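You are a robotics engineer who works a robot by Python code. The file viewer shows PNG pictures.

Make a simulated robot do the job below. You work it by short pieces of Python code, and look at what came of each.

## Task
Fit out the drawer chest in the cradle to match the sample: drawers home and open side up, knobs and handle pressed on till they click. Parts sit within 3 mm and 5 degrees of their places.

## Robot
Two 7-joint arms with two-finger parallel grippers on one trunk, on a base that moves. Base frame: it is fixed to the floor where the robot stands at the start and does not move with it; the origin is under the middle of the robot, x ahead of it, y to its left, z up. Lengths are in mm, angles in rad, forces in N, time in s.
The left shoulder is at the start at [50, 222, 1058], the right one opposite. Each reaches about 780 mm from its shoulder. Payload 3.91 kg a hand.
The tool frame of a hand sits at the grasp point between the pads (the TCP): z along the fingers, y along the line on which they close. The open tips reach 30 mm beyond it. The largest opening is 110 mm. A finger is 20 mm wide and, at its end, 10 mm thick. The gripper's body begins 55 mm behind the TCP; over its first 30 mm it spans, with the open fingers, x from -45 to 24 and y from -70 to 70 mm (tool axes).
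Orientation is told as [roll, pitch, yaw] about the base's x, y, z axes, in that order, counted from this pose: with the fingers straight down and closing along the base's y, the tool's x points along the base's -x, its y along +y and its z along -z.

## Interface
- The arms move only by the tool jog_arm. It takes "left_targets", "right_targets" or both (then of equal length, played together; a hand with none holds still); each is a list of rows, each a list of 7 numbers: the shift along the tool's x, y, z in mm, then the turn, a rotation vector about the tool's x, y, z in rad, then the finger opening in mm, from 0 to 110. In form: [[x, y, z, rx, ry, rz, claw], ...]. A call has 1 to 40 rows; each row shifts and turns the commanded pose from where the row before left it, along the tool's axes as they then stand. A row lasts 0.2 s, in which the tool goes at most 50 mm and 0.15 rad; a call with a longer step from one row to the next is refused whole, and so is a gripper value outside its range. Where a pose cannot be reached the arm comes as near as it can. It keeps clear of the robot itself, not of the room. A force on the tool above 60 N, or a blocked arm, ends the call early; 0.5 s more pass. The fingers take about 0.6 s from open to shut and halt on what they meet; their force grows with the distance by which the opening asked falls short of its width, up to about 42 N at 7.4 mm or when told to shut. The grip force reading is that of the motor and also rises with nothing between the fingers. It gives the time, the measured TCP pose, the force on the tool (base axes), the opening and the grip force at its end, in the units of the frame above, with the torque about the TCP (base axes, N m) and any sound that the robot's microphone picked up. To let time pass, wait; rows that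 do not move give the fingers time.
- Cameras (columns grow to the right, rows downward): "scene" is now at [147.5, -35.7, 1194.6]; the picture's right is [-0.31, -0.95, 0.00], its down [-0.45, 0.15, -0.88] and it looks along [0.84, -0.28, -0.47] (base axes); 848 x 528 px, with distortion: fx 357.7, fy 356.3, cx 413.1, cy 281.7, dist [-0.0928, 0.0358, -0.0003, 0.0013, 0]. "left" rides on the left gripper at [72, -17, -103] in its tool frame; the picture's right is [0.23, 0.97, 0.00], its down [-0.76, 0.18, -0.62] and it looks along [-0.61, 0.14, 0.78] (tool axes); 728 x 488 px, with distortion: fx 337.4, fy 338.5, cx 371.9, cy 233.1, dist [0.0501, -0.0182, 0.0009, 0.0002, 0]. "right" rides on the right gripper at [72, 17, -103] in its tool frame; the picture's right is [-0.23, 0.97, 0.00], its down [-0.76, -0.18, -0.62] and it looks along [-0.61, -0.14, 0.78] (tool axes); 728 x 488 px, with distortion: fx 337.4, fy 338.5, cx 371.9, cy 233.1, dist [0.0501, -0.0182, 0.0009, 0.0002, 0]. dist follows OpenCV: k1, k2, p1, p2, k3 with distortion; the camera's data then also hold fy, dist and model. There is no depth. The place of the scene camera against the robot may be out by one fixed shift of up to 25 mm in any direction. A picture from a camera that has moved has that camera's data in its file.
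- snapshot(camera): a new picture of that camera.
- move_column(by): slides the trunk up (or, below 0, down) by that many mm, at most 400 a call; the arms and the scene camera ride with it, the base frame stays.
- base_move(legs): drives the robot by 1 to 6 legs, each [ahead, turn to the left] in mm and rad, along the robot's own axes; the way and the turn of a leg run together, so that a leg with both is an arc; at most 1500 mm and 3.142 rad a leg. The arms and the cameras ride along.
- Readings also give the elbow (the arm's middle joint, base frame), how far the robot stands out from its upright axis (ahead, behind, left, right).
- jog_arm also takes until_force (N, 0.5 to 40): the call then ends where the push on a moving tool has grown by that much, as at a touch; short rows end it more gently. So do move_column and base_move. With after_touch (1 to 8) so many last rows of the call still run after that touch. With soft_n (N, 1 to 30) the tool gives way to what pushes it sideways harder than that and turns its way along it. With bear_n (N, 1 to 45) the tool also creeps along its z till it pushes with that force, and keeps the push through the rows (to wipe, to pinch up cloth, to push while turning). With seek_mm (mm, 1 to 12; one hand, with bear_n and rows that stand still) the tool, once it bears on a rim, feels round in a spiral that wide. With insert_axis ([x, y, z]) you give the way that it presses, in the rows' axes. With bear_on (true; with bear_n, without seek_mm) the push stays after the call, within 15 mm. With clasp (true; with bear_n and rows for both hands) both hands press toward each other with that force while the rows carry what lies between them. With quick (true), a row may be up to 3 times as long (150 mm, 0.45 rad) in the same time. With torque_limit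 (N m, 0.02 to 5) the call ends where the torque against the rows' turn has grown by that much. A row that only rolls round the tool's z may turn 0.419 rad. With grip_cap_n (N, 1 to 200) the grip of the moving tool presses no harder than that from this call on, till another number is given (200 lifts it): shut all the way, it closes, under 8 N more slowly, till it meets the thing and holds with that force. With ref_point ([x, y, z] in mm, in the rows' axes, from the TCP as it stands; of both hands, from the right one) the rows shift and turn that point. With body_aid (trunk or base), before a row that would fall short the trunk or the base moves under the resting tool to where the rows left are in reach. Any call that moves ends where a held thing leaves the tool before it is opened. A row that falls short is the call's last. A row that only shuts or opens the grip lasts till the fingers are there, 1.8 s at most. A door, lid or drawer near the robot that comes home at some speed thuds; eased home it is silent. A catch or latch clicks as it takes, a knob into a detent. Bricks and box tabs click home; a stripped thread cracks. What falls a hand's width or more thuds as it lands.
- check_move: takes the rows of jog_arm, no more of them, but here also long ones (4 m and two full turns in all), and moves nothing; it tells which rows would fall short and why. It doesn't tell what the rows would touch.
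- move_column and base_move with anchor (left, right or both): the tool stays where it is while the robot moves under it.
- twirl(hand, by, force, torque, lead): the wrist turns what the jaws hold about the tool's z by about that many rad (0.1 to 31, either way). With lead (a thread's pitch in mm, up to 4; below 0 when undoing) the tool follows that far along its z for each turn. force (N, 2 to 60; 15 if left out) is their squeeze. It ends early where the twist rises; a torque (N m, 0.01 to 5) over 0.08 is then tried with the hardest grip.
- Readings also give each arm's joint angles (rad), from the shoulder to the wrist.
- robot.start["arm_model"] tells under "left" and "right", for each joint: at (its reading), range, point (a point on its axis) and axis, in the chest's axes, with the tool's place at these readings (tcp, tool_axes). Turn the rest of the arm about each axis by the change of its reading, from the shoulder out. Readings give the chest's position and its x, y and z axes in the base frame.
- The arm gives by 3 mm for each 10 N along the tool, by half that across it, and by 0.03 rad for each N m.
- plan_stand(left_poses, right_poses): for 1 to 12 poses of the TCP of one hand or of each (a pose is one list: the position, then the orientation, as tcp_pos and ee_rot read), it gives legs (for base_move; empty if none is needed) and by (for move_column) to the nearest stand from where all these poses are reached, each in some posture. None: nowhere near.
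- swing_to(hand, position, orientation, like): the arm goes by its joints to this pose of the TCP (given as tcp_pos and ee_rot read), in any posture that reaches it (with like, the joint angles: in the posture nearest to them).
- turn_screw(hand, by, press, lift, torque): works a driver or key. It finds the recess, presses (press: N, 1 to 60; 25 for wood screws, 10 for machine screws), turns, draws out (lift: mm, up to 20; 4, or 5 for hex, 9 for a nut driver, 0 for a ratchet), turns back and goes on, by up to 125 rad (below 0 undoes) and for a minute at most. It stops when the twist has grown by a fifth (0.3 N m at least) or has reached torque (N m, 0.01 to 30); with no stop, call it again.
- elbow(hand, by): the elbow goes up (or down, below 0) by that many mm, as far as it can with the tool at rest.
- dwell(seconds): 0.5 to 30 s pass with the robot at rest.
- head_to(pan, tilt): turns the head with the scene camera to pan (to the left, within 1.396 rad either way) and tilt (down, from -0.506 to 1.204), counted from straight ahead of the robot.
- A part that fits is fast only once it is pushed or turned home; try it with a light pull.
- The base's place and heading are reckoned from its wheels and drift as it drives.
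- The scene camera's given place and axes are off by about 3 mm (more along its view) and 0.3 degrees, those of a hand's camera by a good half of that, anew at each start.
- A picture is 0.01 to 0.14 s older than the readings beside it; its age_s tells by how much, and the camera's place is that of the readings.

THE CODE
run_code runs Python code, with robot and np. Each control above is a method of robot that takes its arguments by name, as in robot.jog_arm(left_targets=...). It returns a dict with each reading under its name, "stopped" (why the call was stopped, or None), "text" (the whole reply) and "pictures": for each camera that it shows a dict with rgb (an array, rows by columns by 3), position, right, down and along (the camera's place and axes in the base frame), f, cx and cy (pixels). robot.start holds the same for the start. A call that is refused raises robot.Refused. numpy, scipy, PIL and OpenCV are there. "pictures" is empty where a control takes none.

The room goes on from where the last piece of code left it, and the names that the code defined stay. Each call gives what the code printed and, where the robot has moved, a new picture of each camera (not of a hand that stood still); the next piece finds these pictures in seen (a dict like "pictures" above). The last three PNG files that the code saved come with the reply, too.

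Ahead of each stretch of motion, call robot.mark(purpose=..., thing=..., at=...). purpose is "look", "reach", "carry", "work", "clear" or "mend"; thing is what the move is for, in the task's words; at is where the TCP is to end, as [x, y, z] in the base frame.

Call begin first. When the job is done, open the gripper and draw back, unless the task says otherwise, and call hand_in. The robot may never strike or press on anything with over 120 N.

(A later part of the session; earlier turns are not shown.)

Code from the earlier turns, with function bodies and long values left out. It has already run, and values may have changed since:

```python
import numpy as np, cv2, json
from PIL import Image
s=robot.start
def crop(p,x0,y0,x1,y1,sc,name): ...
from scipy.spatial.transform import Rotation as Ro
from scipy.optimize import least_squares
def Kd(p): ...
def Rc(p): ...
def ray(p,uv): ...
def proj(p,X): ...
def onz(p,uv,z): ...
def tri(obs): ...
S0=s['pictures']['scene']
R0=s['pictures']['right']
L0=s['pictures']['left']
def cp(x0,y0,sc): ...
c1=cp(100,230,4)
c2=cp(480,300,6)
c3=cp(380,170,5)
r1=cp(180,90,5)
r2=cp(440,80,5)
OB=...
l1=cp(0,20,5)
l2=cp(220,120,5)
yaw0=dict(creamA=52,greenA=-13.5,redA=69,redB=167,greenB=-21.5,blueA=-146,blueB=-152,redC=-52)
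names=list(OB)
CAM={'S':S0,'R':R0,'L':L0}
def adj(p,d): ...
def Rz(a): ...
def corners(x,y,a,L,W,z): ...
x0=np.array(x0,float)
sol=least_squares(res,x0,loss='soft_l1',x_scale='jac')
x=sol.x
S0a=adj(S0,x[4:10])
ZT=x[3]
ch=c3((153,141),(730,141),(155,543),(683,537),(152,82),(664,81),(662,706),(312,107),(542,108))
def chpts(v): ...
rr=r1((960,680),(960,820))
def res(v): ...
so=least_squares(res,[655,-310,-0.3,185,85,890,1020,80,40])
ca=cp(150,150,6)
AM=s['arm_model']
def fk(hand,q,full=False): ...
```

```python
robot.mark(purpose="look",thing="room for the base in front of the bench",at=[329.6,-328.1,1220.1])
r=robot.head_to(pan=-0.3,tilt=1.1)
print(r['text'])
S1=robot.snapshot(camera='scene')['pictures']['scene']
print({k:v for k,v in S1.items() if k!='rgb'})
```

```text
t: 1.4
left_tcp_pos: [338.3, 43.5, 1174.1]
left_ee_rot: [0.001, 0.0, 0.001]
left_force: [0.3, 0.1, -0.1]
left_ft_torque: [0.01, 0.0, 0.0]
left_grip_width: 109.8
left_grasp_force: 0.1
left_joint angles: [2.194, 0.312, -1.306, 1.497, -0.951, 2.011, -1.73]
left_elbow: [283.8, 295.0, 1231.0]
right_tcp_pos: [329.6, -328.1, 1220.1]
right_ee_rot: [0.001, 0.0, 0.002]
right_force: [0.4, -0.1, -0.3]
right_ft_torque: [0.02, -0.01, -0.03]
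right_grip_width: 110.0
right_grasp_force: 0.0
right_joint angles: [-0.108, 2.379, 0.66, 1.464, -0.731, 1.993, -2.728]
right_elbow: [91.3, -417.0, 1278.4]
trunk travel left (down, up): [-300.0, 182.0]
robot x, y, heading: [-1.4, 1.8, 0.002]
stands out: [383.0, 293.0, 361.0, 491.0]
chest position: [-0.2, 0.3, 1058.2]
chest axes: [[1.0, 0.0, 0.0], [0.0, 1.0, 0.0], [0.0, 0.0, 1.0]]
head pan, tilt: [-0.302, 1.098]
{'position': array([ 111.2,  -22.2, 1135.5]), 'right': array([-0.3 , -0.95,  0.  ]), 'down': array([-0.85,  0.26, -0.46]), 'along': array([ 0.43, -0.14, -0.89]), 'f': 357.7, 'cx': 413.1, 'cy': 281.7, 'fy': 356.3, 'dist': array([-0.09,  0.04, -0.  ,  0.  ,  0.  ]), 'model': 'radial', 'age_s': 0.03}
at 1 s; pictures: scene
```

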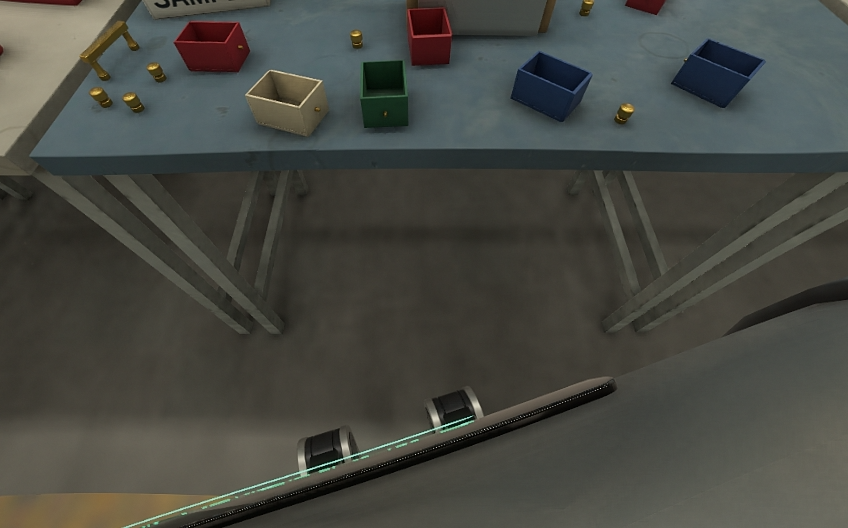

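```python
def Ry(a): return np.array([[np.cos(a),0,np.sin(a)],[0,1,0],[-np.sin(a),0,np.cos(a)]])
def Rx(a): return np.array([[1,0,0],[0,np.cos(a),-np.sin(a)],[0,np.sin(a),np.cos(a)]])
RT0=np.diag([-1.,1,-1]); rad=np.radians; deg=np.degrees
def ori(psi,th,rho=0): return Rz(rad(psi))@Ry(-rad(th))@RT0@Rz(rad(rho))
A0=-0.296
print('legs',onz(S1,np.array([(275,333),(612,330)],float),0)@Rz(A0))
LIM=np.array(AM['left']['range'])
Z={h:fk(h,np.zeros(7),True) for h in('left','right')}
def axr(a,th):
    K=np.array([[0,-a[2],a[1]],[a[2],0,-a[0]],[-a[1],a[0],0]]);return np.eye(3)+np.sin(th)*K+(1-np.cos(th))*K@K
def wrap(a): return (a+np.pi)%(2*np.pi)-np.pi
def iks(hand,P,R,n=48):
    """all postures (chest frame) over the elbow's swivel: list of (q, elbow, wrist)"""
    sg=1 if hand=='left' else -1
    Sh=np.array([50,222.2*sg,0]); Wp=P-190*R[:,2]; d=Wp-Sh; D=np.linalg.norm(d)
    e0=np.array([20,0,-297.64]); w0=np.array([-20,0,-288.02]); a=np.linalg.norm(e0);b=np.linalg.norm(w0)
    if D>a+b-0.5 or D<100: return []
    q4=np.pi-np.arccos((a*a+b*b-D*D)/(2*a*b))+np.arctan2(20,297.64)+np.arctan2(20,288.02)
    if q4>LIM[3,1]: return []
    R4=axr(np.array([0,-1.,0]),q4); w=e0+R4@w0
    def fr(p,q):
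        x=p/np.linalg.norm(p); y=q-x*(q@x); y/=np.linalg.norm(y); return np.stack([x,y,np.cross(x,y)],1)
    F0=fr(w,e0); F1=fr(d,np.array([0,0,-1.])); out=[]
    for ph in np.linspace(-np.pi,np.pi,n,endpoint=False):
        Rs=F1@Rx(ph)@F0.T
        y,xx,zz=Ro.from_matrix(Rs).as_euler('YXZ')
        Rw=(Rs@R4).T@R@RT0
        al,be,ga=Ro.from_matrix(Rw).as_euler('ZYZ')
        for (y_,x_,z_) in((y,xx,zz),(y+np.pi,np.pi-xx,zz+np.pi)):
            q1=wrap(-y_);q2=wrap(sg*x_);q3=wrap(sg*z_)
            for (a_,b_,g_) in((al,be,ga),(al+np.pi,-be,ga+np.pi)):
                q=np.array([q1,q2,q3,q4,wrap(sg*a_),-b_,wrap(sg*g_)])
                if np.all(q>LIM[:,0])and np.all(q<LIM[:,1]): out.append((q,Sh+Rs@e0,Wp))
    return out
P,R=fk('right',np.array(AM['right']['at']))
o=iks('right',P,R);print(len(o));print(min(o,key=lambda t:np.abs(t[0]-AM['right']['at']).sum()));print(fk('right',o[0][0]),P)
def boxd(p,lo,hi): return np.linalg.norm(np.maximum(np.maximum(lo-p,p-hi),0),axis=-1)
def clear(E,Wp):
    pts=E+np.linspace(0,1,12)[:,None]*(Wp-E)
    return min(boxd(pts,np.array([719,-210,800]),np.array([825,10,1045])).min(),boxd(pts,np.array([451,-800,790]),np.array([1200,500,865])).min(),boxd(pts,np.array([800,260,800]),np.array([930,460,1070])).min())
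def dpose(u,v,yaw,th=30):
    c=np.array([u,v,ZT+12])-21*np.array([np.cos(rad(yaw)),np.sin(rad(yaw)),0]);R=ori(yaw,th);return c-30*R[:,2],R
TS={'creamA':('left',*dpose(518,162,68)),'greenA':('left',*dpose(533,40,3)),'redA':('left',*dpose(657,300,85)),'greenB':('left',*dpose(917,90,-5)),
'redB':('left',np.array([665,-19,ZT+45.]),ori(5,0)),
'blueA':('right',*dpose(550,-177,-129)),'blueB':('right',*dpose(587,-420,-136)),'redC':('right',*dpose(837,-417,-35)),
'creamB1':('right',*dpose(893,-259,-52,0)),'creamB2':('right',*dpose(893,-259,128,0)),
'k4':('left',np.array([879,164,ZT+40.]),ori(0,0,180)),'k7':('left',np.array([554,437,ZT+40.]),ori(0,0,180)),'k1':('right',np.array([506,-272,ZT+40.]),ori(0,0,180)),
'Lins_bl':('left',np.array([690,-38,935.]),ori(0,30)),'Lins_tr':('left',np.array([690,-162,1030.]),ori(0,30)),'Rins_bl':('right',np.array([690,-38,935.]),ori(0,30)),'Rins_tr':('right',np.array([650,-162,1030.]),ori(0,30)),
'Lkn_bl':('left',np.array([650,-38,920.]),ori(0,90,180)),'Lkn_tr':('left',np.array([650,-162,1015.]),ori(0,90,180)),'Rkn_bl':('right',np.array([650,-38,920.]),ori(0,90,180)),'Rkn_tr':('right',np.array([650,-162,1015.]),ori(0,90,180)),
'handle':('left',np.array([764,-100,1100.]),ori(0,0,90))}
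def evalst(ur,vr,zc):
    o=np.array([ur,vr,zc]);out={}
    for n,(h,P,R) in TS.items():
        sols=[t for t in iks(h,P-o,R,24) if clear(t[1]+o,t[2]+o)>50]
        out[n]=round(max([min((t[0]-LIM[:,0]).min(),(LIM[:,1]-t[0]).min()) for t in sols],default=-1),2)
    return out
for st in[(230,-60,1058),(260,-60,1150),(290,-60,1150),(290,-60,1230),(260,-100,1150)]:
    print(st,{k:float(v) for k,v in evalst(*st).items()})
```

```text
legs [[ 501.33  474.94    0.  ]
 [ 503.53 -670.5     0.  ]]
12
(array([-0.08,  2.4 ,  0.61,  1.46, -0.71,  1.97, -2.75]), array([  85.47, -414.16,  225.57]), array([ 330.2 , -327.98,  352.2 ]))
(array([ 330.19, -328.03,  162.21]), array([[-1., -0.,  0.],
       [-0.,  1.,  0.],
       [-0.,  0., -1.]])) [ 330.2 -327.9  162.2]
(230, -60, 1058) {'creamA': 0.03, 'greenA': -1.0, 'redA': 0.29, 'greenB': 0.85, 'redB': 0.63, 'blueA': 0.41, 'blueB': 0.2, 'redC': 0.64, 'creamB1': -1.0, 'creamB2': -1.0, 'k4': -1.0, 'k7': 0.65, 'k1': 0.03, 'Lins_bl': 0.6, 'Lins_tr': 0.34, 'Rins_bl': 0.57, 'Rins_tr': 0.43, 'Lkn_bl': 0.11, 'Lkn_tr': 0.1, 'Rkn_bl': 0.07, 'Rkn_tr': 0.01, 'handle': -1.0}
(260, -60, 1150) {'creamA': 0.06, 'greenA': -1.0, 'redA': 0.39, 'greenB': 0.9, 'redB': 0.64, 'blueA': 0.4, 'blueB': 0.31, 'redC': 0.74, 'creamB1': -1.0, 'creamB2': -1.0, 'k4': 0.47, 'k7': 0.64, 'k1': -1.0, 'Lins_bl': 0.52, 'Lins_tr': 0.34, 'Rins_bl': 0.58, 'Rins_tr': 0.22, 'Lkn_bl': 0.39, 'Lkn_tr': 0.23, 'Rkn_bl': 0.32, 'Rkn_tr': 0.06, 'handle': 0.32}
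(290, -60, 1150) {'creamA': -1.0, 'greenA': -1.0, 'redA': 0.37, 'greenB': 0.95, 'redB': 0.63, 'blueA': 0.44, 'blueB': 0.32, 'redC': 0.71, 'creamB1': 0.7, 'creamB2': 0.53, 'k4': 0.71, 'k7': 0.56, 'k1': -1.0, 'Lins_bl': 0.42, 'Lins_tr': 0.34, 'Rins_bl': 0.54, 'Rins_tr': 0.12, 'Lkn_bl': 0.42, 'Lkn_tr': 0.15, 'Rkn_bl': 0.24, 'Rkn_tr': -1.0, 'handle': 0.39}
(290, -60, 1230) {'creamA': 0.19, 'greenA': 0.11, 'redA': 0.48, 'greenB': 0.9, 'redB': 0.7, 'blueA': 0.47, 'blueB': 0.43, 'redC': 0.85, 'creamB1': 0.6, 'creamB2': -1.0, 'k4': 0.62, 'k7': 0.69, 'k1': 0.09, 'Lins_bl': 0.51, 'Lins_tr': 0.34, 'Rins_bl': 0.52, 'Rins_tr': 0.11, 'Lkn_bl': 0.68, 'Lkn_tr': 0.33, 'Rkn_bl': 0.58, 'Rkn_tr': 0.21, 'handle': 0.45}
(260, -100, 1150) {'creamA': -1.0, 'greenA': -1.0, 'redA': 0.43, 'greenB': 0.98, 'redB': 0.62, 'blueA': 0.41, 'blueB': 0.32, 'redC': 0.69, 'creamB1': 0.33, 'creamB2': -1.0, 'k4': 0.44, 'k7': 0.78, 'k1': 0.02, 'Lins_bl': 0.43, 'Lins_tr': 0.48, 'Rins_bl': 0.45, 'Rins_tr': 0.29, 'Lkn_bl': 0.38, 'Lkn_tr': 0.23, 'Rkn_bl': 0.23, 'Rkn_tr': 0.14, 'handle': 0.45}
at 1 s; pictures: none, as the robot has not moved
```

```python
import time
for st in[(170,-50,1150),(190,-50,1150),(210,-50,1170),(230,-50,1200),(250,-50,1230)]:
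    print(st,{k:float(v) for k,v in evalst(*st).items()})
```

```text
(170, -50, 1150) {'creamA': 0.33, 'greenA': 0.15, 'redA': 0.44, 'greenB': 0.3, 'redB': 0.6, 'blueA': 0.41, 'blueB': 0.34, 'redC': 0.89, 'creamB1': -1.0, 'creamB2': -1.0, 'k4': -1.0, 'k7': 0.59, 'k1': 0.31, 'Lins_bl': 0.65, 'Lins_tr': 0.27, 'Rins_bl': 0.61, 'Rins_tr': 0.54, 'Lkn_bl': 0.68, 'Lkn_tr': 0.31, 'Rkn_bl': 0.62, 'Rkn_tr': 0.29, 'handle': -1.0}
(190, -50, 1150) {'creamA': 0.28, 'greenA': 0.1, 'redA': 0.43, 'greenB': 0.61, 'redB': 0.63, 'blueA': 0.4, 'blueB': 0.32, 'redC': 0.85, 'creamB1': -1.0, 'creamB2': -1.0, 'k4': -1.0, 'k7': 0.59, 'k1': 0.24, 'Lins_bl': 0.67, 'Lins_tr': 0.29, 'Rins_bl': 0.59, 'Rins_tr': 0.46, 'Lkn_bl': 0.63, 'Lkn_tr': 0.3, 'Rkn_bl': 0.59, 'Rkn_tr': 0.23, 'handle': -1.0}
(210, -50, 1170) {'creamA': 0.25, 'greenA': 0.1, 'redA': 0.44, 'greenB': 0.69, 'redB': 0.64, 'blueA': 0.38, 'blueB': 0.33, 'redC': 0.86, 'creamB1': -1.0, 'creamB2': -1.0, 'k4': -1.0, 'k7': 0.69, 'k1': 0.2, 'Lins_bl': 0.67, 'Lins_tr': 0.3, 'Rins_bl': 0.59, 'Rins_tr': 0.37, 'Lkn_bl': 0.66, 'Lkn_tr': 0.29, 'Rkn_bl': 0.59, 'Rkn_tr': 0.21, 'handle': 0.06}
(230, -50, 1200) {'creamA': 0.26, 'greenA': 0.13, 'redA': 0.47, 'greenB': 0.73, 'redB': 0.66, 'blueA': 0.43, 'blueB': 0.37, 'redC': 0.88, 'creamB1': -1.0, 'creamB2': -1.0, 'k4': -1.0, 'k7': 0.77, 'k1': 0.19, 'Lins_bl': 0.62, 'Lins_tr': 0.31, 'Rins_bl': 0.58, 'Rins_tr': 0.29, 'Lkn_bl': 0.68, 'Lkn_tr': 0.31, 'Rkn_bl': 0.61, 'Rkn_tr': 0.23, 'handle': 0.25}
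(250, -50, 1230) {'creamA': 0.27, 'greenA': 0.18, 'redA': 0.5, 'greenB': 0.76, 'redB': 0.71, 'blueA': 0.49, 'blueB': 0.42, 'redC': 0.91, 'creamB1': -1.0, 'creamB2': -1.0, 'k4': -1.0, 'k7': 0.71, 'k1': 0.2, 'Lins_bl': 0.6, 'Lins_tr': 0.31, 'Rins_bl': 0.59, 'Rins_tr': 0.23, 'Lkn_bl': 0.69, 'Lkn_tr': 0.31, 'Rkn_bl': 0.62, 'Rkn_tr': 0.27, 'handle': 0.33}
at 1 s; pictures: none, as the robot has not moved
```

```python
def simlegs(legs,st=(-1.4,1.8,0.002)):
    x,y,h=st
    for d,t in legs:
        c=d*(np.sin(t/2)/(t/2) if abs(t)>1e-9 else 1); x+=c*np.cos(h+t/2);y+=c*np.sin(h+t/2);h+=t
    return np.array([x,y,h])
goal=Rz(A0)@[220,-50,0]
so=least_squares(lambda v:simlegs([[20,v[0]],[v[1],0],[45,A0-0.002-v[0]]])[:2]-goal[:2],[-0.55,160])
legs=[[20,float(so.x[0])],[float(so.x[1]),0],[45,float(A0-0.002-so.x[0])]];print(legs,simlegs(legs))
robot.mark(purpose="reach",thing="drawers on the bench",at=[535,-150,1304])
r=robot.move_column(by=130);print(r['stopped'])
r=robot.base_move(legs=legs);print(r['stopped'])
r=robot.head_to(pan=-0.05,tilt=0.72)
print(r['text'])
```

```text
[[20, -0.5773952249584726], [164.0878016258532, 0], [45, 0.27939522495847263]] [ 195.85 -112.     -0.3 ]
None
None
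t: 9.4
left_tcp_pos: [538.1, -172.1, 1303.7]
left_ee_rot: [0.001, 0.0, -0.297]
left_force: [-0.6, 0.8, 0.1]
left_ft_torque: [-0.02, -0.02, 0.02]
left_grip_width: 109.8
left_grasp_force: 0.1
left_joint angles: [2.196, 0.311, -1.306, 1.496, -0.949, 2.011, -1.731]
left_elbow: [557.0, 85.7, 1360.7]
right_tcp_pos: [420.7, -525.0, 1350.4]
right_ee_rot: [0.0, 0.001, -0.297]
right_force: [0.1, -0.9, -0.1]
right_ft_torque: [-0.01, 0.01, 0.0]
right_grip_width: 110.0
right_grasp_force: 0.0
right_joint angles: [-0.11, 2.379, 0.663, 1.463, -0.731, 1.997, -2.726]
right_elbow: [166.9, -541.3, 1405.6]
trunk travel left (down, up): [-430.0, 53.0]
robot x, y, heading: [203.6, -115.5, -0.296]
stands out: [383.0, 293.0, 361.0, 491.0]
chest position: [202.2, -114.2, 1187.2]
chest axes: [[0.9563, -0.2925, 0.0], [0.2925, 0.9563, 0.0], [0.0, 0.0, 1.0]]
head pan, tilt: [-0.051, 0.721]
at 9 s; pictures: scene, right, left
```

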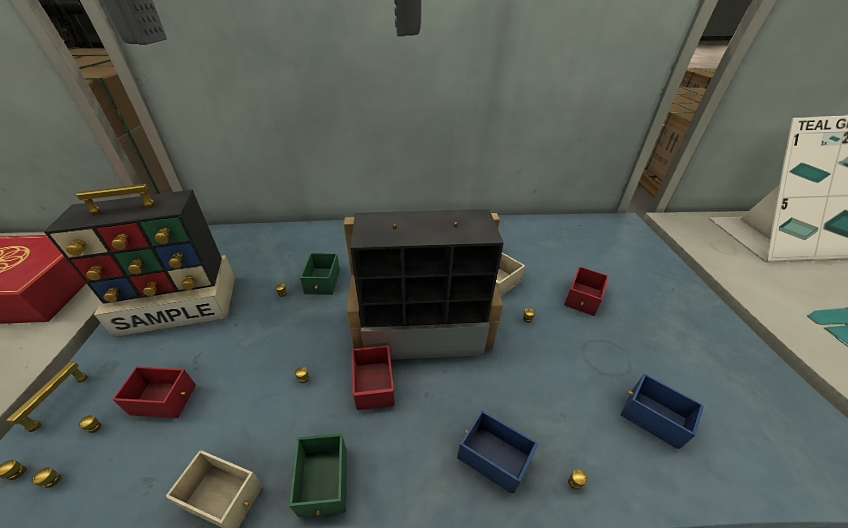

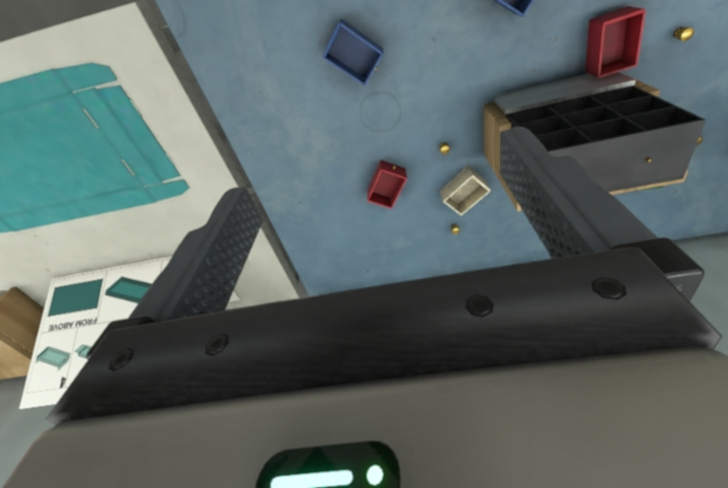

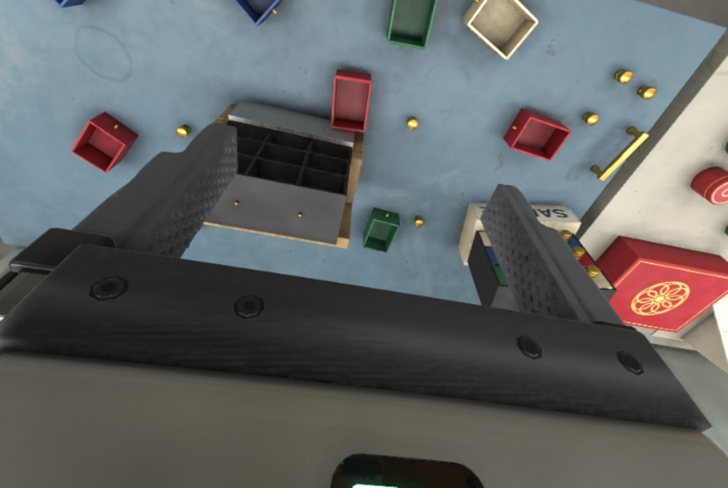

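```python
S2,R2,L2=seen['scene'],seen['right'],seen['left']; rA=r
crop(R2,350,70,728,270,4,'a.png')
crop(S2,330,195,550,420,5,'b.png')
crop(S2,0,170,250,440,4,'c.png')
for p in(S2,R2,L2):print({k:v for k,v in p.items() if k!='rgb'})
print(onz(R2,np.array([455.5,229]),835)@Rz(A0), onz(R2,np.array([699,140]),835)@Rz(A0))
```

```text
{'position': array([ 336.5, -162. , 1298.9]), 'right': array([-0.34, -0.94,  0.  ]), 'down': array([-0.62,  0.23, -0.75]), 'along': array([ 0.71, -0.26, -0.66]), 'f': 357.7, 'cx': 413.1, 'cy': 281.7, 'fy': 356.3, 'dist': array([-0.09,  0.04, -0.  ,  0.  ,  0.  ]), 'model': 'radial', 'age_s': 0.034}
{'position': array([ 355.8, -487.7, 1453.8]), 'right': array([0.5 , 0.87, 0.  ]), 'down': array([ 0.68, -0.39,  0.62]), 'along': array([ 0.54, -0.31, -0.78]), 'f': 337.4, 'cx': 371.9, 'cy': 233.1, 'fy': 338.5, 'dist': array([ 0.05, -0.02,  0.  ,  0.  ,  0.  ]), 'model': 'radial', 'age_s': 0.042}
{'position': array([ 464.2, -166.5, 1407.6]), 'right': array([ 0.07,  1.  , -0.  ]), 'down': array([ 0.78, -0.05,  0.62]), 'along': array([ 0.62, -0.04, -0.78]), 'f': 337.4, 'cx': 371.9, 'cy': 233.1, 'fy': 338.5, 'dist': array([ 0.05, -0.02,  0.  ,  0.  ,  0.  ]), 'model': 'radial', 'age_s': 0.046}
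[ 994.37 -283.28  835.  ] [884.38 173.16 835.  ]
at 9 s; pictures: a.png, b.png, c.png
```

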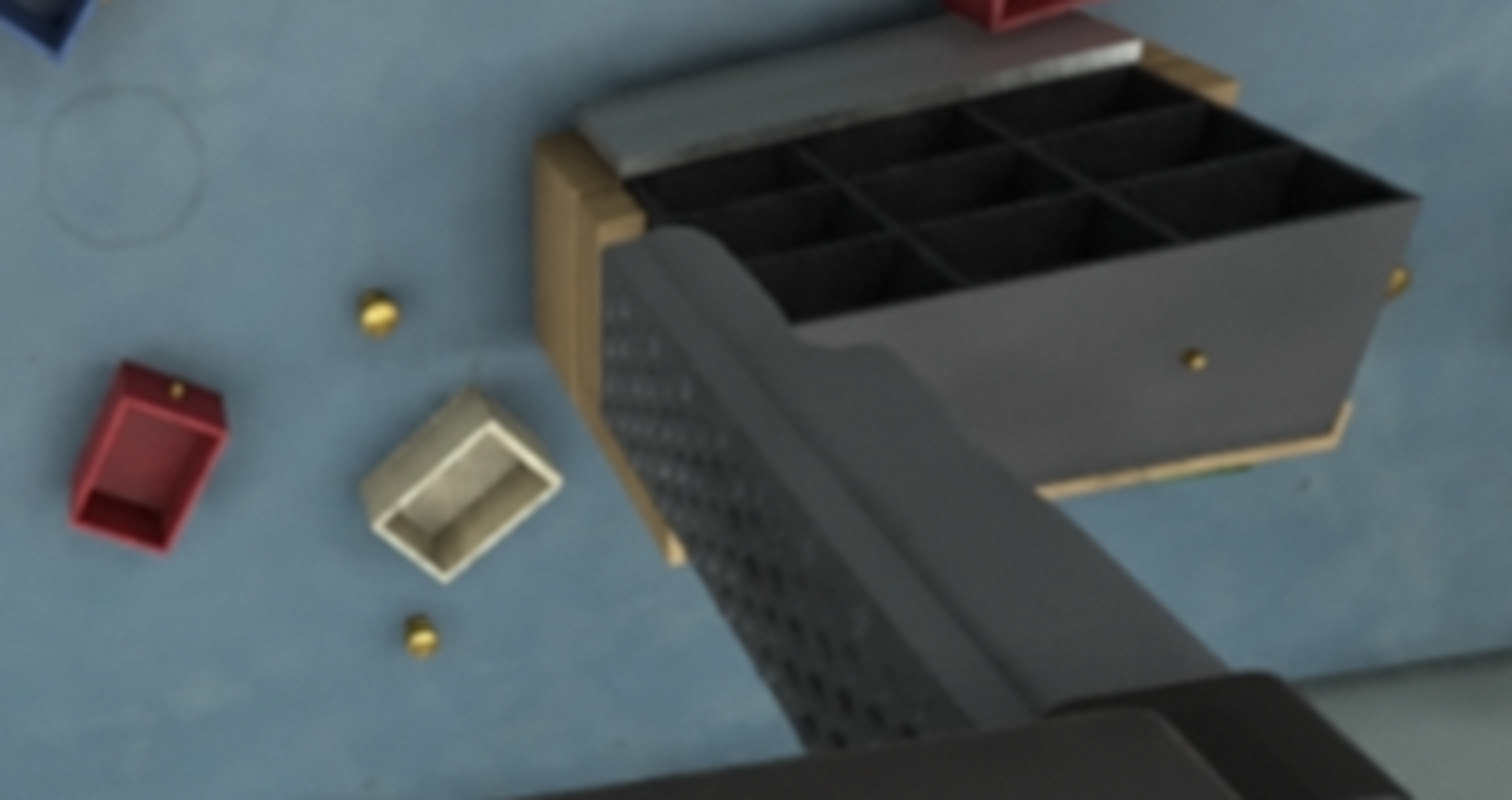

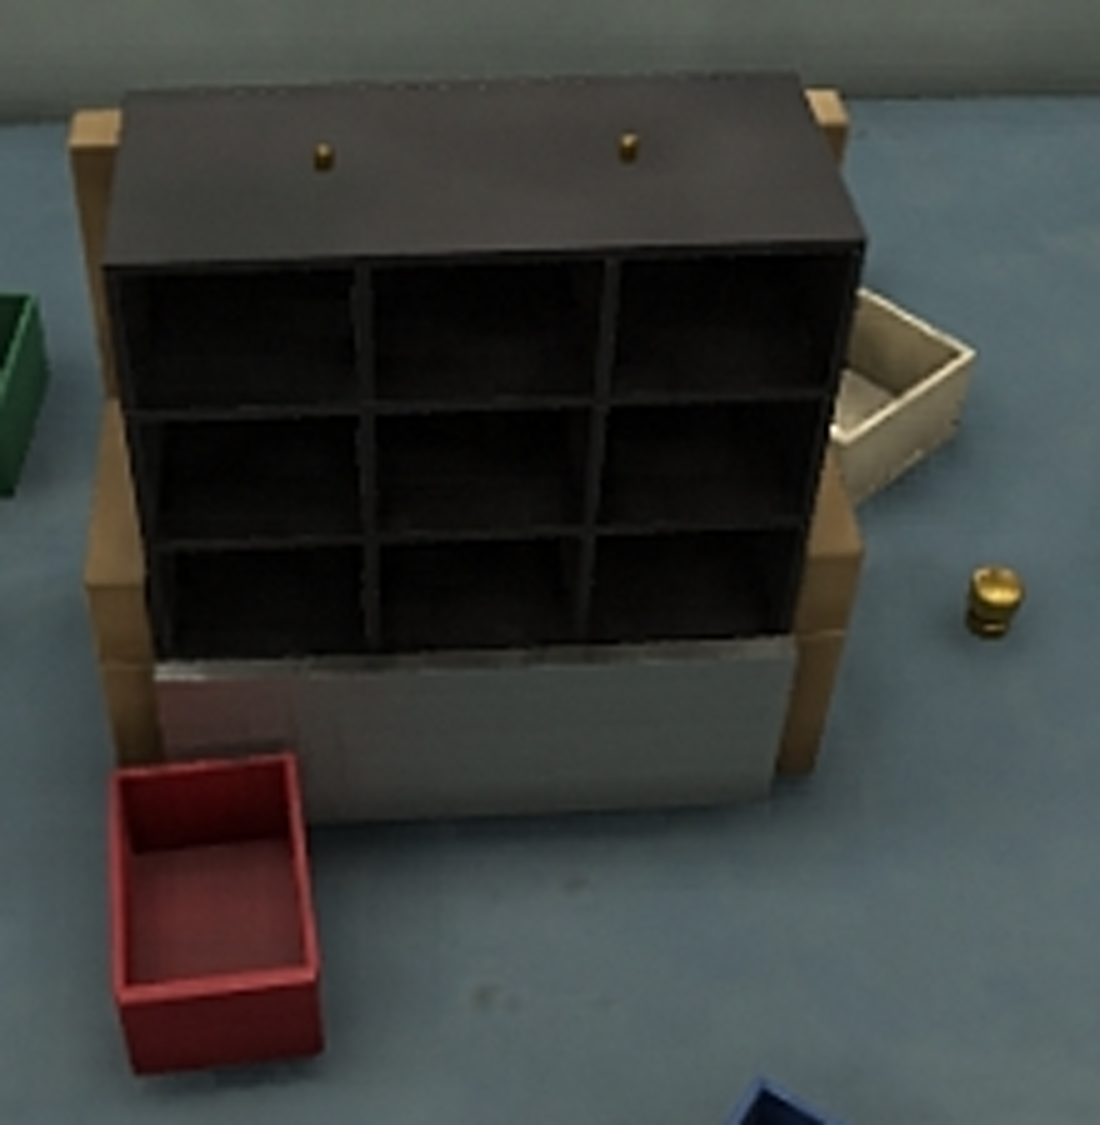

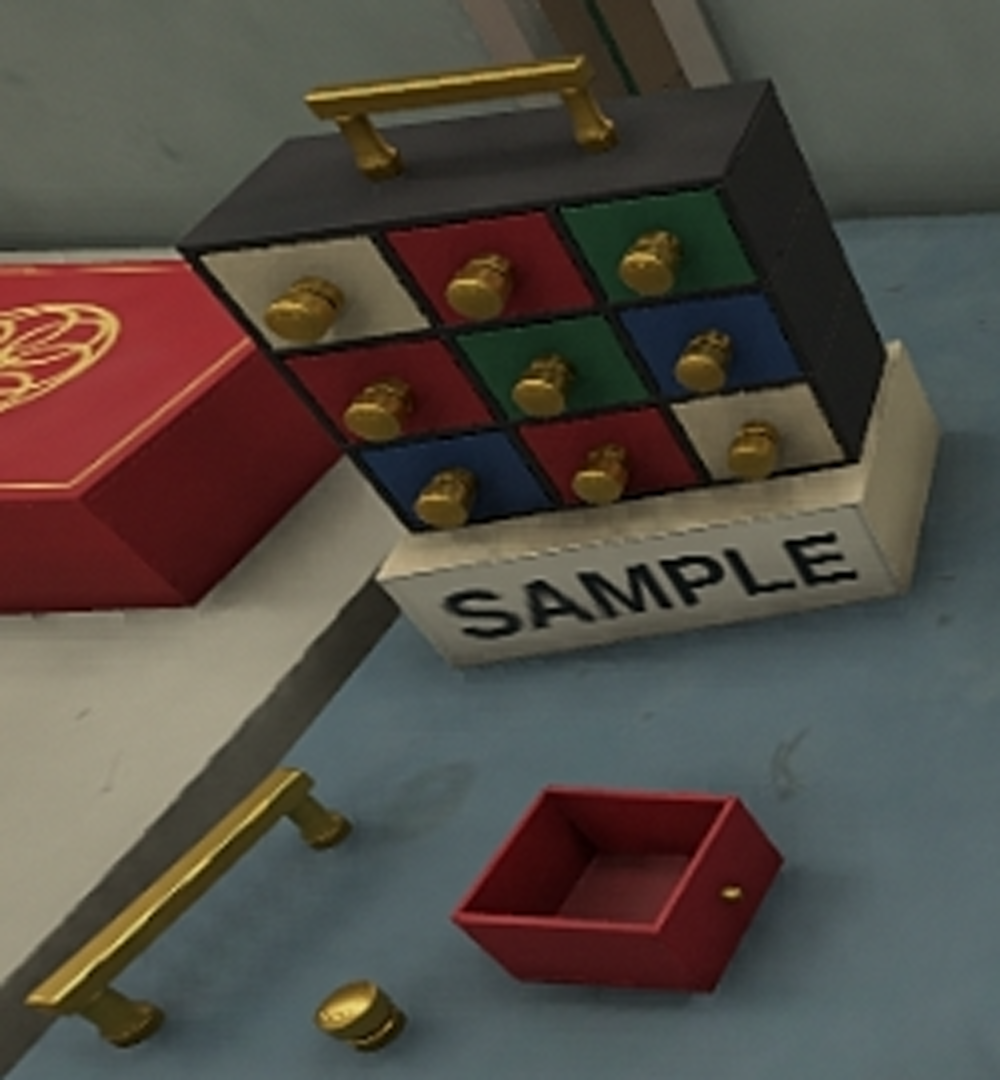

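```python
from scipy.ndimage import map_coordinates, gaussian_filter
RB=Rz(A0)   # bench frame -> base frame
def toB(p):
    q=dict(p)
    for k in('position','right','down','along'): q[k]=np.array(p[k])@RB
    return q
def rpyR(e): return Rz(e[2])@Ry(e[1])@Rx(e[0])@RT0
def poseB(r,h): return np.array(r[h+'_tcp_pos'])@RB, RB.T@rpyR(r[h+'_ee_rot'])
PIC={}   # name -> dict(p, cam, stand, tool)
def addpic(name,p,cam,stand,r):
    im=np.array(p['rgb'],float)
    PIC[name]=dict(p=toB(p),cam=cam,stand=stand,im=gaussian_filter(np.sqrt(im+8)*16,(0.6,0.6,0)),tools={h:(*poseB(r,h),r[h+'_grip_width']) for h in('left','right')})
for n,p,c in(('S0',S0,'scene'),('R0',R0,'right'),('L0',L0,'left')):addpic(n,p,c,0,s)
addpic('S1',S1,'scene',0,s)
for n,p,c in(('S2',S2,'scene'),('R2',R2,'right'),('L2',L2,'left')):addpic(n,p,c,1,rA)
V={};PR={}
def par(k,v,sig): V[k]=np.array(v,float).copy();PR[k]=(np.array(v,float).copy(),np.array(sig,float)*np.ones(len(v)))
par('scene',[0]*6,[3,3,4,.004,.004,.004]);par('sshift',[0]*3,12)
par('left',[0]*6,[1.3,1.3,1.8,.003,.003,.003]);par('right',[0]*6,[1.3,1.3,1.8,.003,.003,.003])
V['sshift']=x[4:7]@RB
par('st0',[0]*3,[10,10,.02]);par('st1',[0]*3,[1e-3,1e-3,1e-6])
par('zt',[823.5],5);par('ddim',[78,56,40.5,3],[2,2,2,1])
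DR={}
for i,n in enumerate(names):
    c=np.array([*x[22+3*i:24+3*i],0])@RB; par(n,[c[0],c[1],x[24+3*i]-A0],[20,20,.3]);DR[n]=None
par('creamB',[893,-259,rad(-52)],[20,20,.3]);DR['creamB']=None
par('chest',[725,-101,0,893],[10,10,.05,6]);par('cdim',[191,145,84,4],[5,5,5,1])
def camof(n,V=V):
    e=PIC[n];p=e['p'];d=V[e['cam']];R=Rc(p) if 'R' not in e else e['R'];e['R']=R
    pos=p['position']+R@d[:3]+(V['sshift'] if e['cam']=='scene' else 0);R=R@Ro.from_rotvec(d[3:]).as_matrix()
    if 'n_'+n in V: dd=V['n_'+n];pos=pos+dd[:3];R=Ro.from_rotvec(dd[3:]).as_matrix()@R
    st=V['st%d'%e['stand']];Q=Rz(st[2]);o=np.array([720,-100,0.])
    pos=Q@(pos-o)+o+[st[0],st[1],0];R=Q@R
    q=dict(p);q['position']=pos;q['right'],q['down'],q['along']=R.T;return q
def drawer_segs(dd):
    L,W,H,t=dd;S=[];a=L/2;b=W/2;e=a-9   # x: front(-) to back(+); the back end is left out where it may be chamfered
    for sy in(-1,1):
        S+=[[[-a,sy*b,H],[e,sy*b,H]],[[-a+t,sy*(b-t),H],[e,sy*(b-t),H]],[[-a,sy*b,0],[-a,sy*b,H]],[[-a,sy*b,0],[e,sy*b,0]]]
    S+=[[[-a,-b,H],[-a,b,H]],[[-a+t,-b+t,H],[-a+t,b-t,H]],[[-a,-b,0],[-a,b,0]],[[a,-b+3,H],[a,b-3,H]]]
    return np.array(S,float)
def drawer_boxes(dd):
    L,W,H,t=dd;a=L/2;b=W/2
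    return [([-a,-b,0],[-a+t,b,H]),([a-t,-b,0],[a,b,H]),([-a,-b,0],[a,-b+t,H]),([-a,b-t,0],[a,b,H]),([-a,-b,0],[a,b,t])]
def chest_segs(cd):
    W,H,D,t=cd;cw=(W-4*t)/3;chh=(H-4*t)/3;S=[]
    S+=[[[0,-W/2,H],[0,W/2,H]],[[D,-W/2,H],[D,W/2,H]]]
    for sy in(-1,1): S+=[[[0,sy*W/2,H],[D,sy*W/2,H]],[[0,sy*W/2,0],[0,sy*W/2,H]]]
    for i in range(3):
        for j in range(3):
            y1=W/2-t-i*(cw+t);y0=y1-cw;z0=t+j*(chh+t);z1=z0+chh
            S+=[[[0,y0,z1],[0,y1,z1]],[[0,y0,z0],[0,y0,z1]],[[0,y1,z0],[0,y1,z1]],[[0,y0,z0],[0,y1,z0]]]
    return np.array(S,float)
def frame(o,V=V):
    if o=='chest': v=V['chest'];return np.array([v[0],v[1],v[3]]),Rz(v[2])
    v=V[o]
    if len(v)==6: return v[:3],Ro.from_rotvec([0,0,v[5]]).as_matrix()@Ro.from_rotvec([v[3],v[4],0]).as_matrix()
    return np.array([v[0],v[1],V['zt'][0]]),Rz(v[2])
def segs(o,V=V):
    t,R=frame(o,V);return (chest_segs(V['cdim']) if o=='chest' else drawer_segs(V['ddim']))@R.T+t
def occluders(n,objs):
    O=[]
    for o in objs:
        t,R=frame(o)
        if o=='chest':
            W,H,D,_=V['cdim'];O+=[(t,R,[0,-W/2,0],[D,W/2,H]),(t,R,[-5,-W/2,-75],[D,W/2,0]),(t,R,[5,-W/2-14,-75],[D+14,W/2+14,32]),(t,R,[D,-W/2-14,-75],[D+14,W/2+14,H-15])]
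        else: O+=[(t,R,*b) for b in drawer_boxes(V['ddim'])]
    for h,(P,R,w) in PIC[n]['tools'].items():
        O+=[(P,R,[-12,w/2-1,-60],[12,w/2+13,32]),(P,R,[-12,-w/2-13,-60],[12,-w/2+1,32]),(P,R,[-13,w/2-1,-60],[13,w/2+22,2]),(P,R,[-13,-w/2-22,-60],[13,-w/2+1,2]),(P,R,[-47,-85,-90],[26,85,-53])]
        if PIC[n]['cam']!=h: O+=[(P,R,[-55,-55,-260],[55,55,-85]),(P,R,[40,-45,-135],[100,45,-75])]
    return O
def visible(C,X,O,eps=0.3):
    ok=np.ones(len(X),bool)
    for t,R,lo,hi in O:
        c=(C-t)@R;d=(X-C)@R;d=np.where(np.abs(d)<1e-9,1e-9,d)
        t0=(np.array(lo)+eps-c)/d;t1=(np.array(hi)-eps-c)/d
        a=np.minimum(t0,t1).max(1);b=np.maximum(t0,t1).min(1)
        ok&=~((a<b)&(a<1)&(b>0))
    return ok
def measure(n,o,objs,rng=2.5,step=4,thr=3.0):
    q=camof(n);S=segs(o);O=occluders(n,objs);im=PIC[n]['im'];Hh,Ww=im.shape[:2];out=[]
    for k,(A,B) in enumerate(S):
        if min((A-q['position'])@q['along'],(B-q['position'])@q['along'])<20: continue
        u=proj(q,np.array([A,B]));ln=np.linalg.norm(u[1]-u[0])
        if ln<8 or ln>900: continue
        m=min(int((ln-5)/step)+1,14);ts=np.linspace(3/ln+.04,1-3/ln-.04,m) if m>1 else np.array([.5])
        X=A+ts[:,None]*(B-A);U=proj(q,X);T=proj(q,X+(B-A)*.01)-U;T/=np.linalg.norm(T,axis=1)[:,None];N=np.c_[-T[:,1],T[:,0]]
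        dX=X-q['position'];ang=(dX@q['along'])/np.linalg.norm(dX,axis=1)
        ok=visible(q['position'],X,O)&(U[:,0]>5)&(U[:,0]<Ww-6)&(U[:,1]>5)&(U[:,1]<Hh-6)&(ang>0.5)
        ss=np.arange(-rng-.75,rng+.76,.25)
        for i in np.where(ok)[0]:
            G=U[i]+ss[:,None,None]*N[i]+np.arange(-1.5,1.6,1)[None,:,None]*T[i]
            pr=np.stack([map_coordinates(im[...,c],[G[...,1],G[...,0]],order=1,mode='nearest').mean(1) for c in range(3)],1)
            g=np.linalg.norm(pr[4:]-pr[:-4],axis=1)/1.732;sx=ss[2:-2]
            pk=[j for j in range(1,len(g)-1) if g[j]>=g[j-1] and g[j]>g[j+1] and g[j]>thr]
            if not pk: continue
            j=max(pk,key=lambda j:np.sqrt(g[j])*np.exp(-(sx[j]/rng)**2*1.2))
            de=0.5*(g[j-1]-g[j+1])/(g[j-1]-2*g[j]+g[j+1]);off=sx[j]+.25*de
            out.append((k,ts[i],*(U[i]+off*N[i]),*N[i],min(1,g[j]/10)))
    return np.array(out).reshape(-1,7)
def solve(M,keys,extra=None,sig=0.6):
    idx={};k0=0
    for k in keys: idx[k]=slice(k0,k0+len(V[k]));k0+=len(V[k])
    x0=np.concatenate([V[k] for k in keys]);sc=np.concatenate([np.where(PR[k][1]<0.5,np.minimum(PR[k][1],0.003),1.0) for k in keys])
    def f(z):
        W=dict(V);xx=x0+z*sc
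        for k in keys: W[k]=xx[idx[k]]
        cams={};sg={};r=[]
        for (n,o),m in M.items():
            if not len(m):continue
            if n not in cams:cams[n]=camof(n,W)
            if o not in sg: sg[o]=segs(o,W)
            S=sg[o][m[:,0].astype(int)];X=S[:,0]+m[:,1:2]*(S[:,1]-S[:,0])
            e=((proj(cams[n],X)-m[:,2:4])*m[:,4:6]).sum(1)*m[:,6]/sig
            r.append(np.sign(e)*np.sqrt(np.log1p(e*e))*0.6)
        if extra: r.append(extra(W))
        r+= [(W[k]-PR[k][0])/PR[k][1] for k in keys]
        return np.concatenate(r)
    z=np.zeros(k0);lam=1e-3;f0=f(z)
    for it in range(6):
        J=np.stack([(f(z+1e-3*e)-f0)/1e-3 for e in np.eye(k0)],1);Hs=J.T@J
        for _ in range(6):
            dz=-np.linalg.solve(Hs+lam*np.diag(np.diag(Hs))*1e-3,J.T@f0);f1=f(z+dz)
            if f1@f1<f0@f0:break
            lam*=30
        else: break
        z=z+dz;imp=f0@f0-f1@f1;f0=f1
        if imp<0.02:break
    xx=x0+z*sc;sd=np.sqrt(np.diag(np.linalg.inv(Hs)))*sc
    for k in keys:V[k]=xx[idx[k]]
    return {k:sd[idx[k]] for k in keys},np.sqrt(np.mean(f0**2))
def overlay(n,objs,box=None,sc=2,name='a.png',gam=0.7,M=None,pts=None):
    q=camof(n);im=np.array(q['rgb'],float);Hh,Ww=im.shape[:2];x0,y0,x1,y1=box or(0,0,Ww,Hh)
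    a=(255*(im[y0:y1,x0:x1]/255)**gam).astype(np.uint8);a=cv2.resize(a,None,fx=sc,fy=sc,interpolation=cv2.INTER_CUBIC);O=occluders(n,objs)
    tf=lambda U:((U-[x0,y0]+.5)*sc-.5)
    for o in objs:
        for A,B in segs(o):
            X=A+np.linspace(0,1,16)[:,None]*(B-A);dX=X-q['position'];X=X[visible(q['position'],X,O)&((dX@q['along'])/np.linalg.norm(dX,axis=1)>.5)]
            if len(X):
                for u in tf(proj(q,X)): cv2.circle(a,(int(u[0]*16),int(u[1]*16)),16,(255,255,0),-1,cv2.LINE_AA,4)
    if pts is not None:
        for u in tf(proj(q,np.array(pts).reshape(-1,3))): cv2.circle(a,(int(u[0]*16),int(u[1]*16)),24,(255,0,255),-1,cv2.LINE_AA,4)
    Image.fromarray(a).save(name)
ALL=list(DR)+['chest']
overlay('S2',ALL,name='a.png');overlay('L2',ALL,(0,0,728,300),name='b.png');overlay('S0',ALL,(150,150,750,450),2.5,name='c.png')
```

```text
at 9 s; pictures: a.png, b.png, c.png
```

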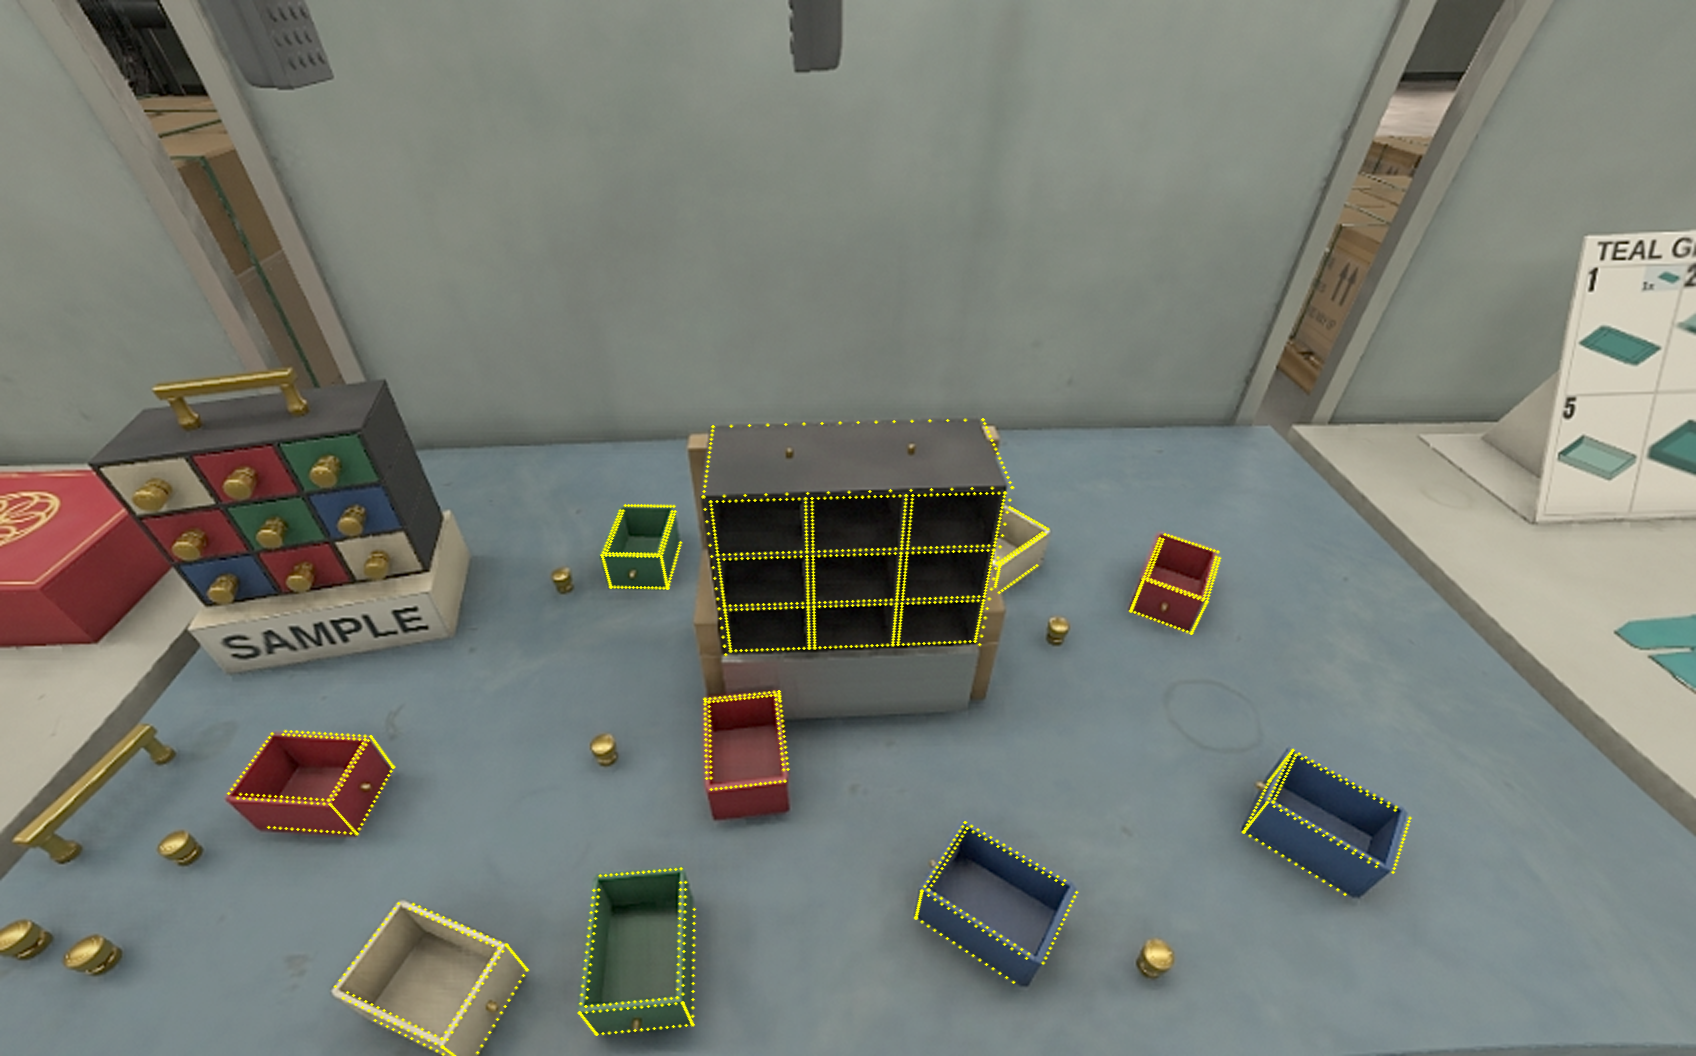

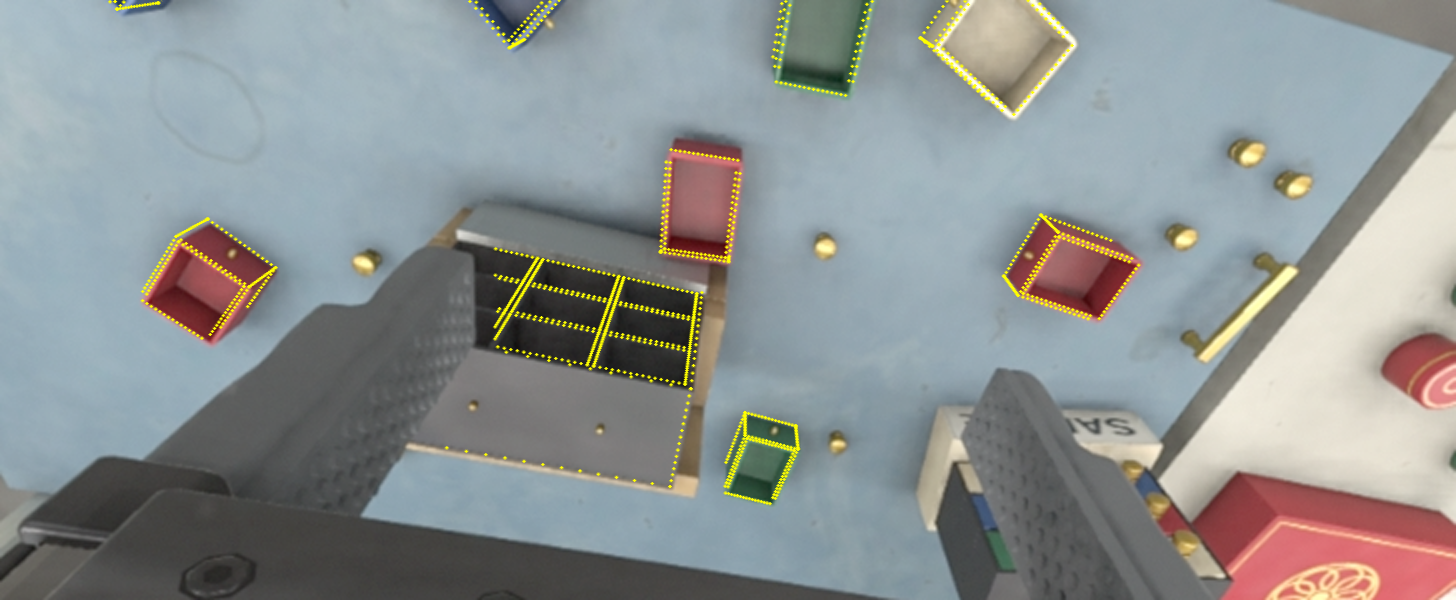

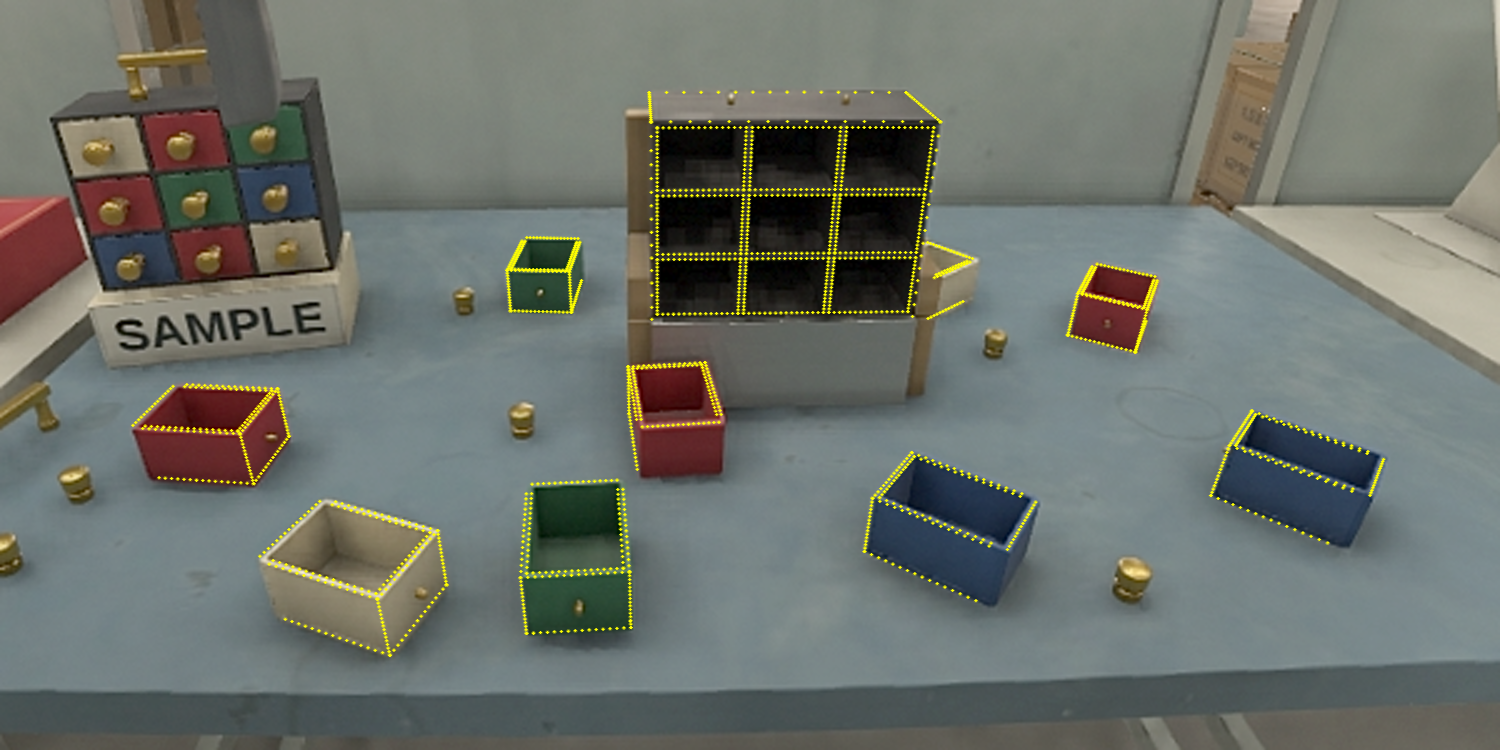

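```python
def drawer_segs(dd):
    L,W,H,t=dd;S=[];a=L/2;b=W/2;e=a-9
    for sy in(-1,1):
        S+=[[[-a,sy*b,H],[e,sy*b,H]],[[-a+t,sy*(b-t),H],[e,sy*(b-t),H]],[[-a,sy*b,0],[-a,sy*b,H]],[[-a,sy*b,0],[e,sy*b,0]]]
    S+=[[[-a,-b,H],[-a,b,H]],[[-a+t,-b+t,H],[-a+t,b-t,H]],[[-a,-b,0],[-a,b,0]]]
    return np.array(S,float)
V['ddim'][0]=78;PR['ddim']=(np.array([78,56,40.5,3.]),np.array([1e-3,2,2,.5]))
V['chest'][1]+=1.5
t0=time.time()
for n in PIC: par('n_'+n,[0]*6,[.3,.3,.3,.0007,.0007,.0007])
keys=['scene','sshift','left','right','st0','zt','ddim','chest','cdim']+list(DR)
for it,rng in enumerate((3,2.5,2,1.5)):
    M={(n,o):measure(n,o,ALL,rng) for n in PIC for o in ALL}
    sd,rms=solve(M,keys+(['n_'+n for n in PIC] if it==3 else []));print(rms,sum(len(m) for m in M.values()),time.time()-t0)
np.set_printoptions(precision=3)
for k in sd:print(k,V[k],sd[k])
overlay('S2',ALL,(280,190,720,500),3.5,name='a.png');overlay('L2',ALL,(50,0,600,270),3,name='b.png');overlay('R2',ALL,(300,0,728,270),3.5,name='c.png')
```

```text
0.47905345310701125 3824 5.331393718719482
0.4440337968199625 3870 10.311128616333008
0.3993492654584766 3821 14.872350692749023
0.33458251291728797 3673 21.139665126800537
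scene [ 1.128 -0.598 -1.769  0.001  0.001  0.003] [2.892 1.132 1.08  0.001 0.001 0.001]
sshift [-0.214 -3.617 -6.302] [1.66  3.025 1.61 ]
left [-0.156  0.011  1.163  0.     0.     0.002] [1.009 1.032 1.229 0.002 0.001 0.001]
right [ 0.651  0.199 -1.547 -0.002  0.002 -0.001] [1.09  1.036 1.227 0.002 0.002 0.001]
st0 [1.867 2.754 0.003] [0.783 0.621 0.001]
zt [823.255] [1.85]
ddim [78.    56.432 41.772  3.298] [0.001 0.198 0.198 0.078]
chest [724.509 -97.781  -0.003 892.136] [1.303 1.075 0.002 1.771]
cdim [188.991 148.562  83.366   3.648] [0.567 0.561 0.522 0.143]
creamA [519.484 163.992   1.203] [1.261 1.345 0.004]
greenA [534.49   42.557   0.059] [1.216 1.186 0.005]
redA [656.975 301.6     1.478] [1.439 1.678 0.008]
redB [671.806 -17.226   3.229] [1.386 1.153 0.007]
greenB [918.043  92.393  -0.081] [1.79  1.446 0.015]
blueA [ 552.359 -174.822   -2.243] [1.212 1.033 0.005]
blueB [ 589.524 -417.375   -2.352] [1.293 1.195 0.007]
redC [ 838.71  -414.483   -0.596] [1.558 1.293 0.01 ]
creamB [ 894.057 -260.049   -0.954] [1.733 1.369 0.025]
n_S0 [ 0.029  0.035  0.03  -0.     0.     0.   ] [0.29  0.271 0.286 0.001 0.001 0.001]
n_R0 [-0.224  0.047 -0.048  0.     0.001  0.   ] [0.283 0.284 0.284 0.001 0.001 0.001]
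n_L0 [ 0.117 -0.045 -0.007  0.    -0.    -0.   ] [0.282 0.283 0.285 0.001 0.001 0.001]
n_S1 [ 0.078 -0.036 -0.001 -0.    -0.     0.   ] [0.294 0.272 0.293 0.001 0.001 0.001]
n_S2 [-0.109 -0.003 -0.035  0.     0.    -0.   ] [0.282 0.282 0.272 0.001 0.001 0.001]
n_R2 [ 0.189 -0.073  0.087 -0.    -0.001 -0.   ] [0.284 0.285 0.286 0.001 0.001 0.001]
n_L2 [-0.078  0.073 -0.018  0.     0.     0.   ] [0.282 0.281 0.284 0.001 0.001 0.001]
at 9 s; pictures: a.png, b.png, c.png
```

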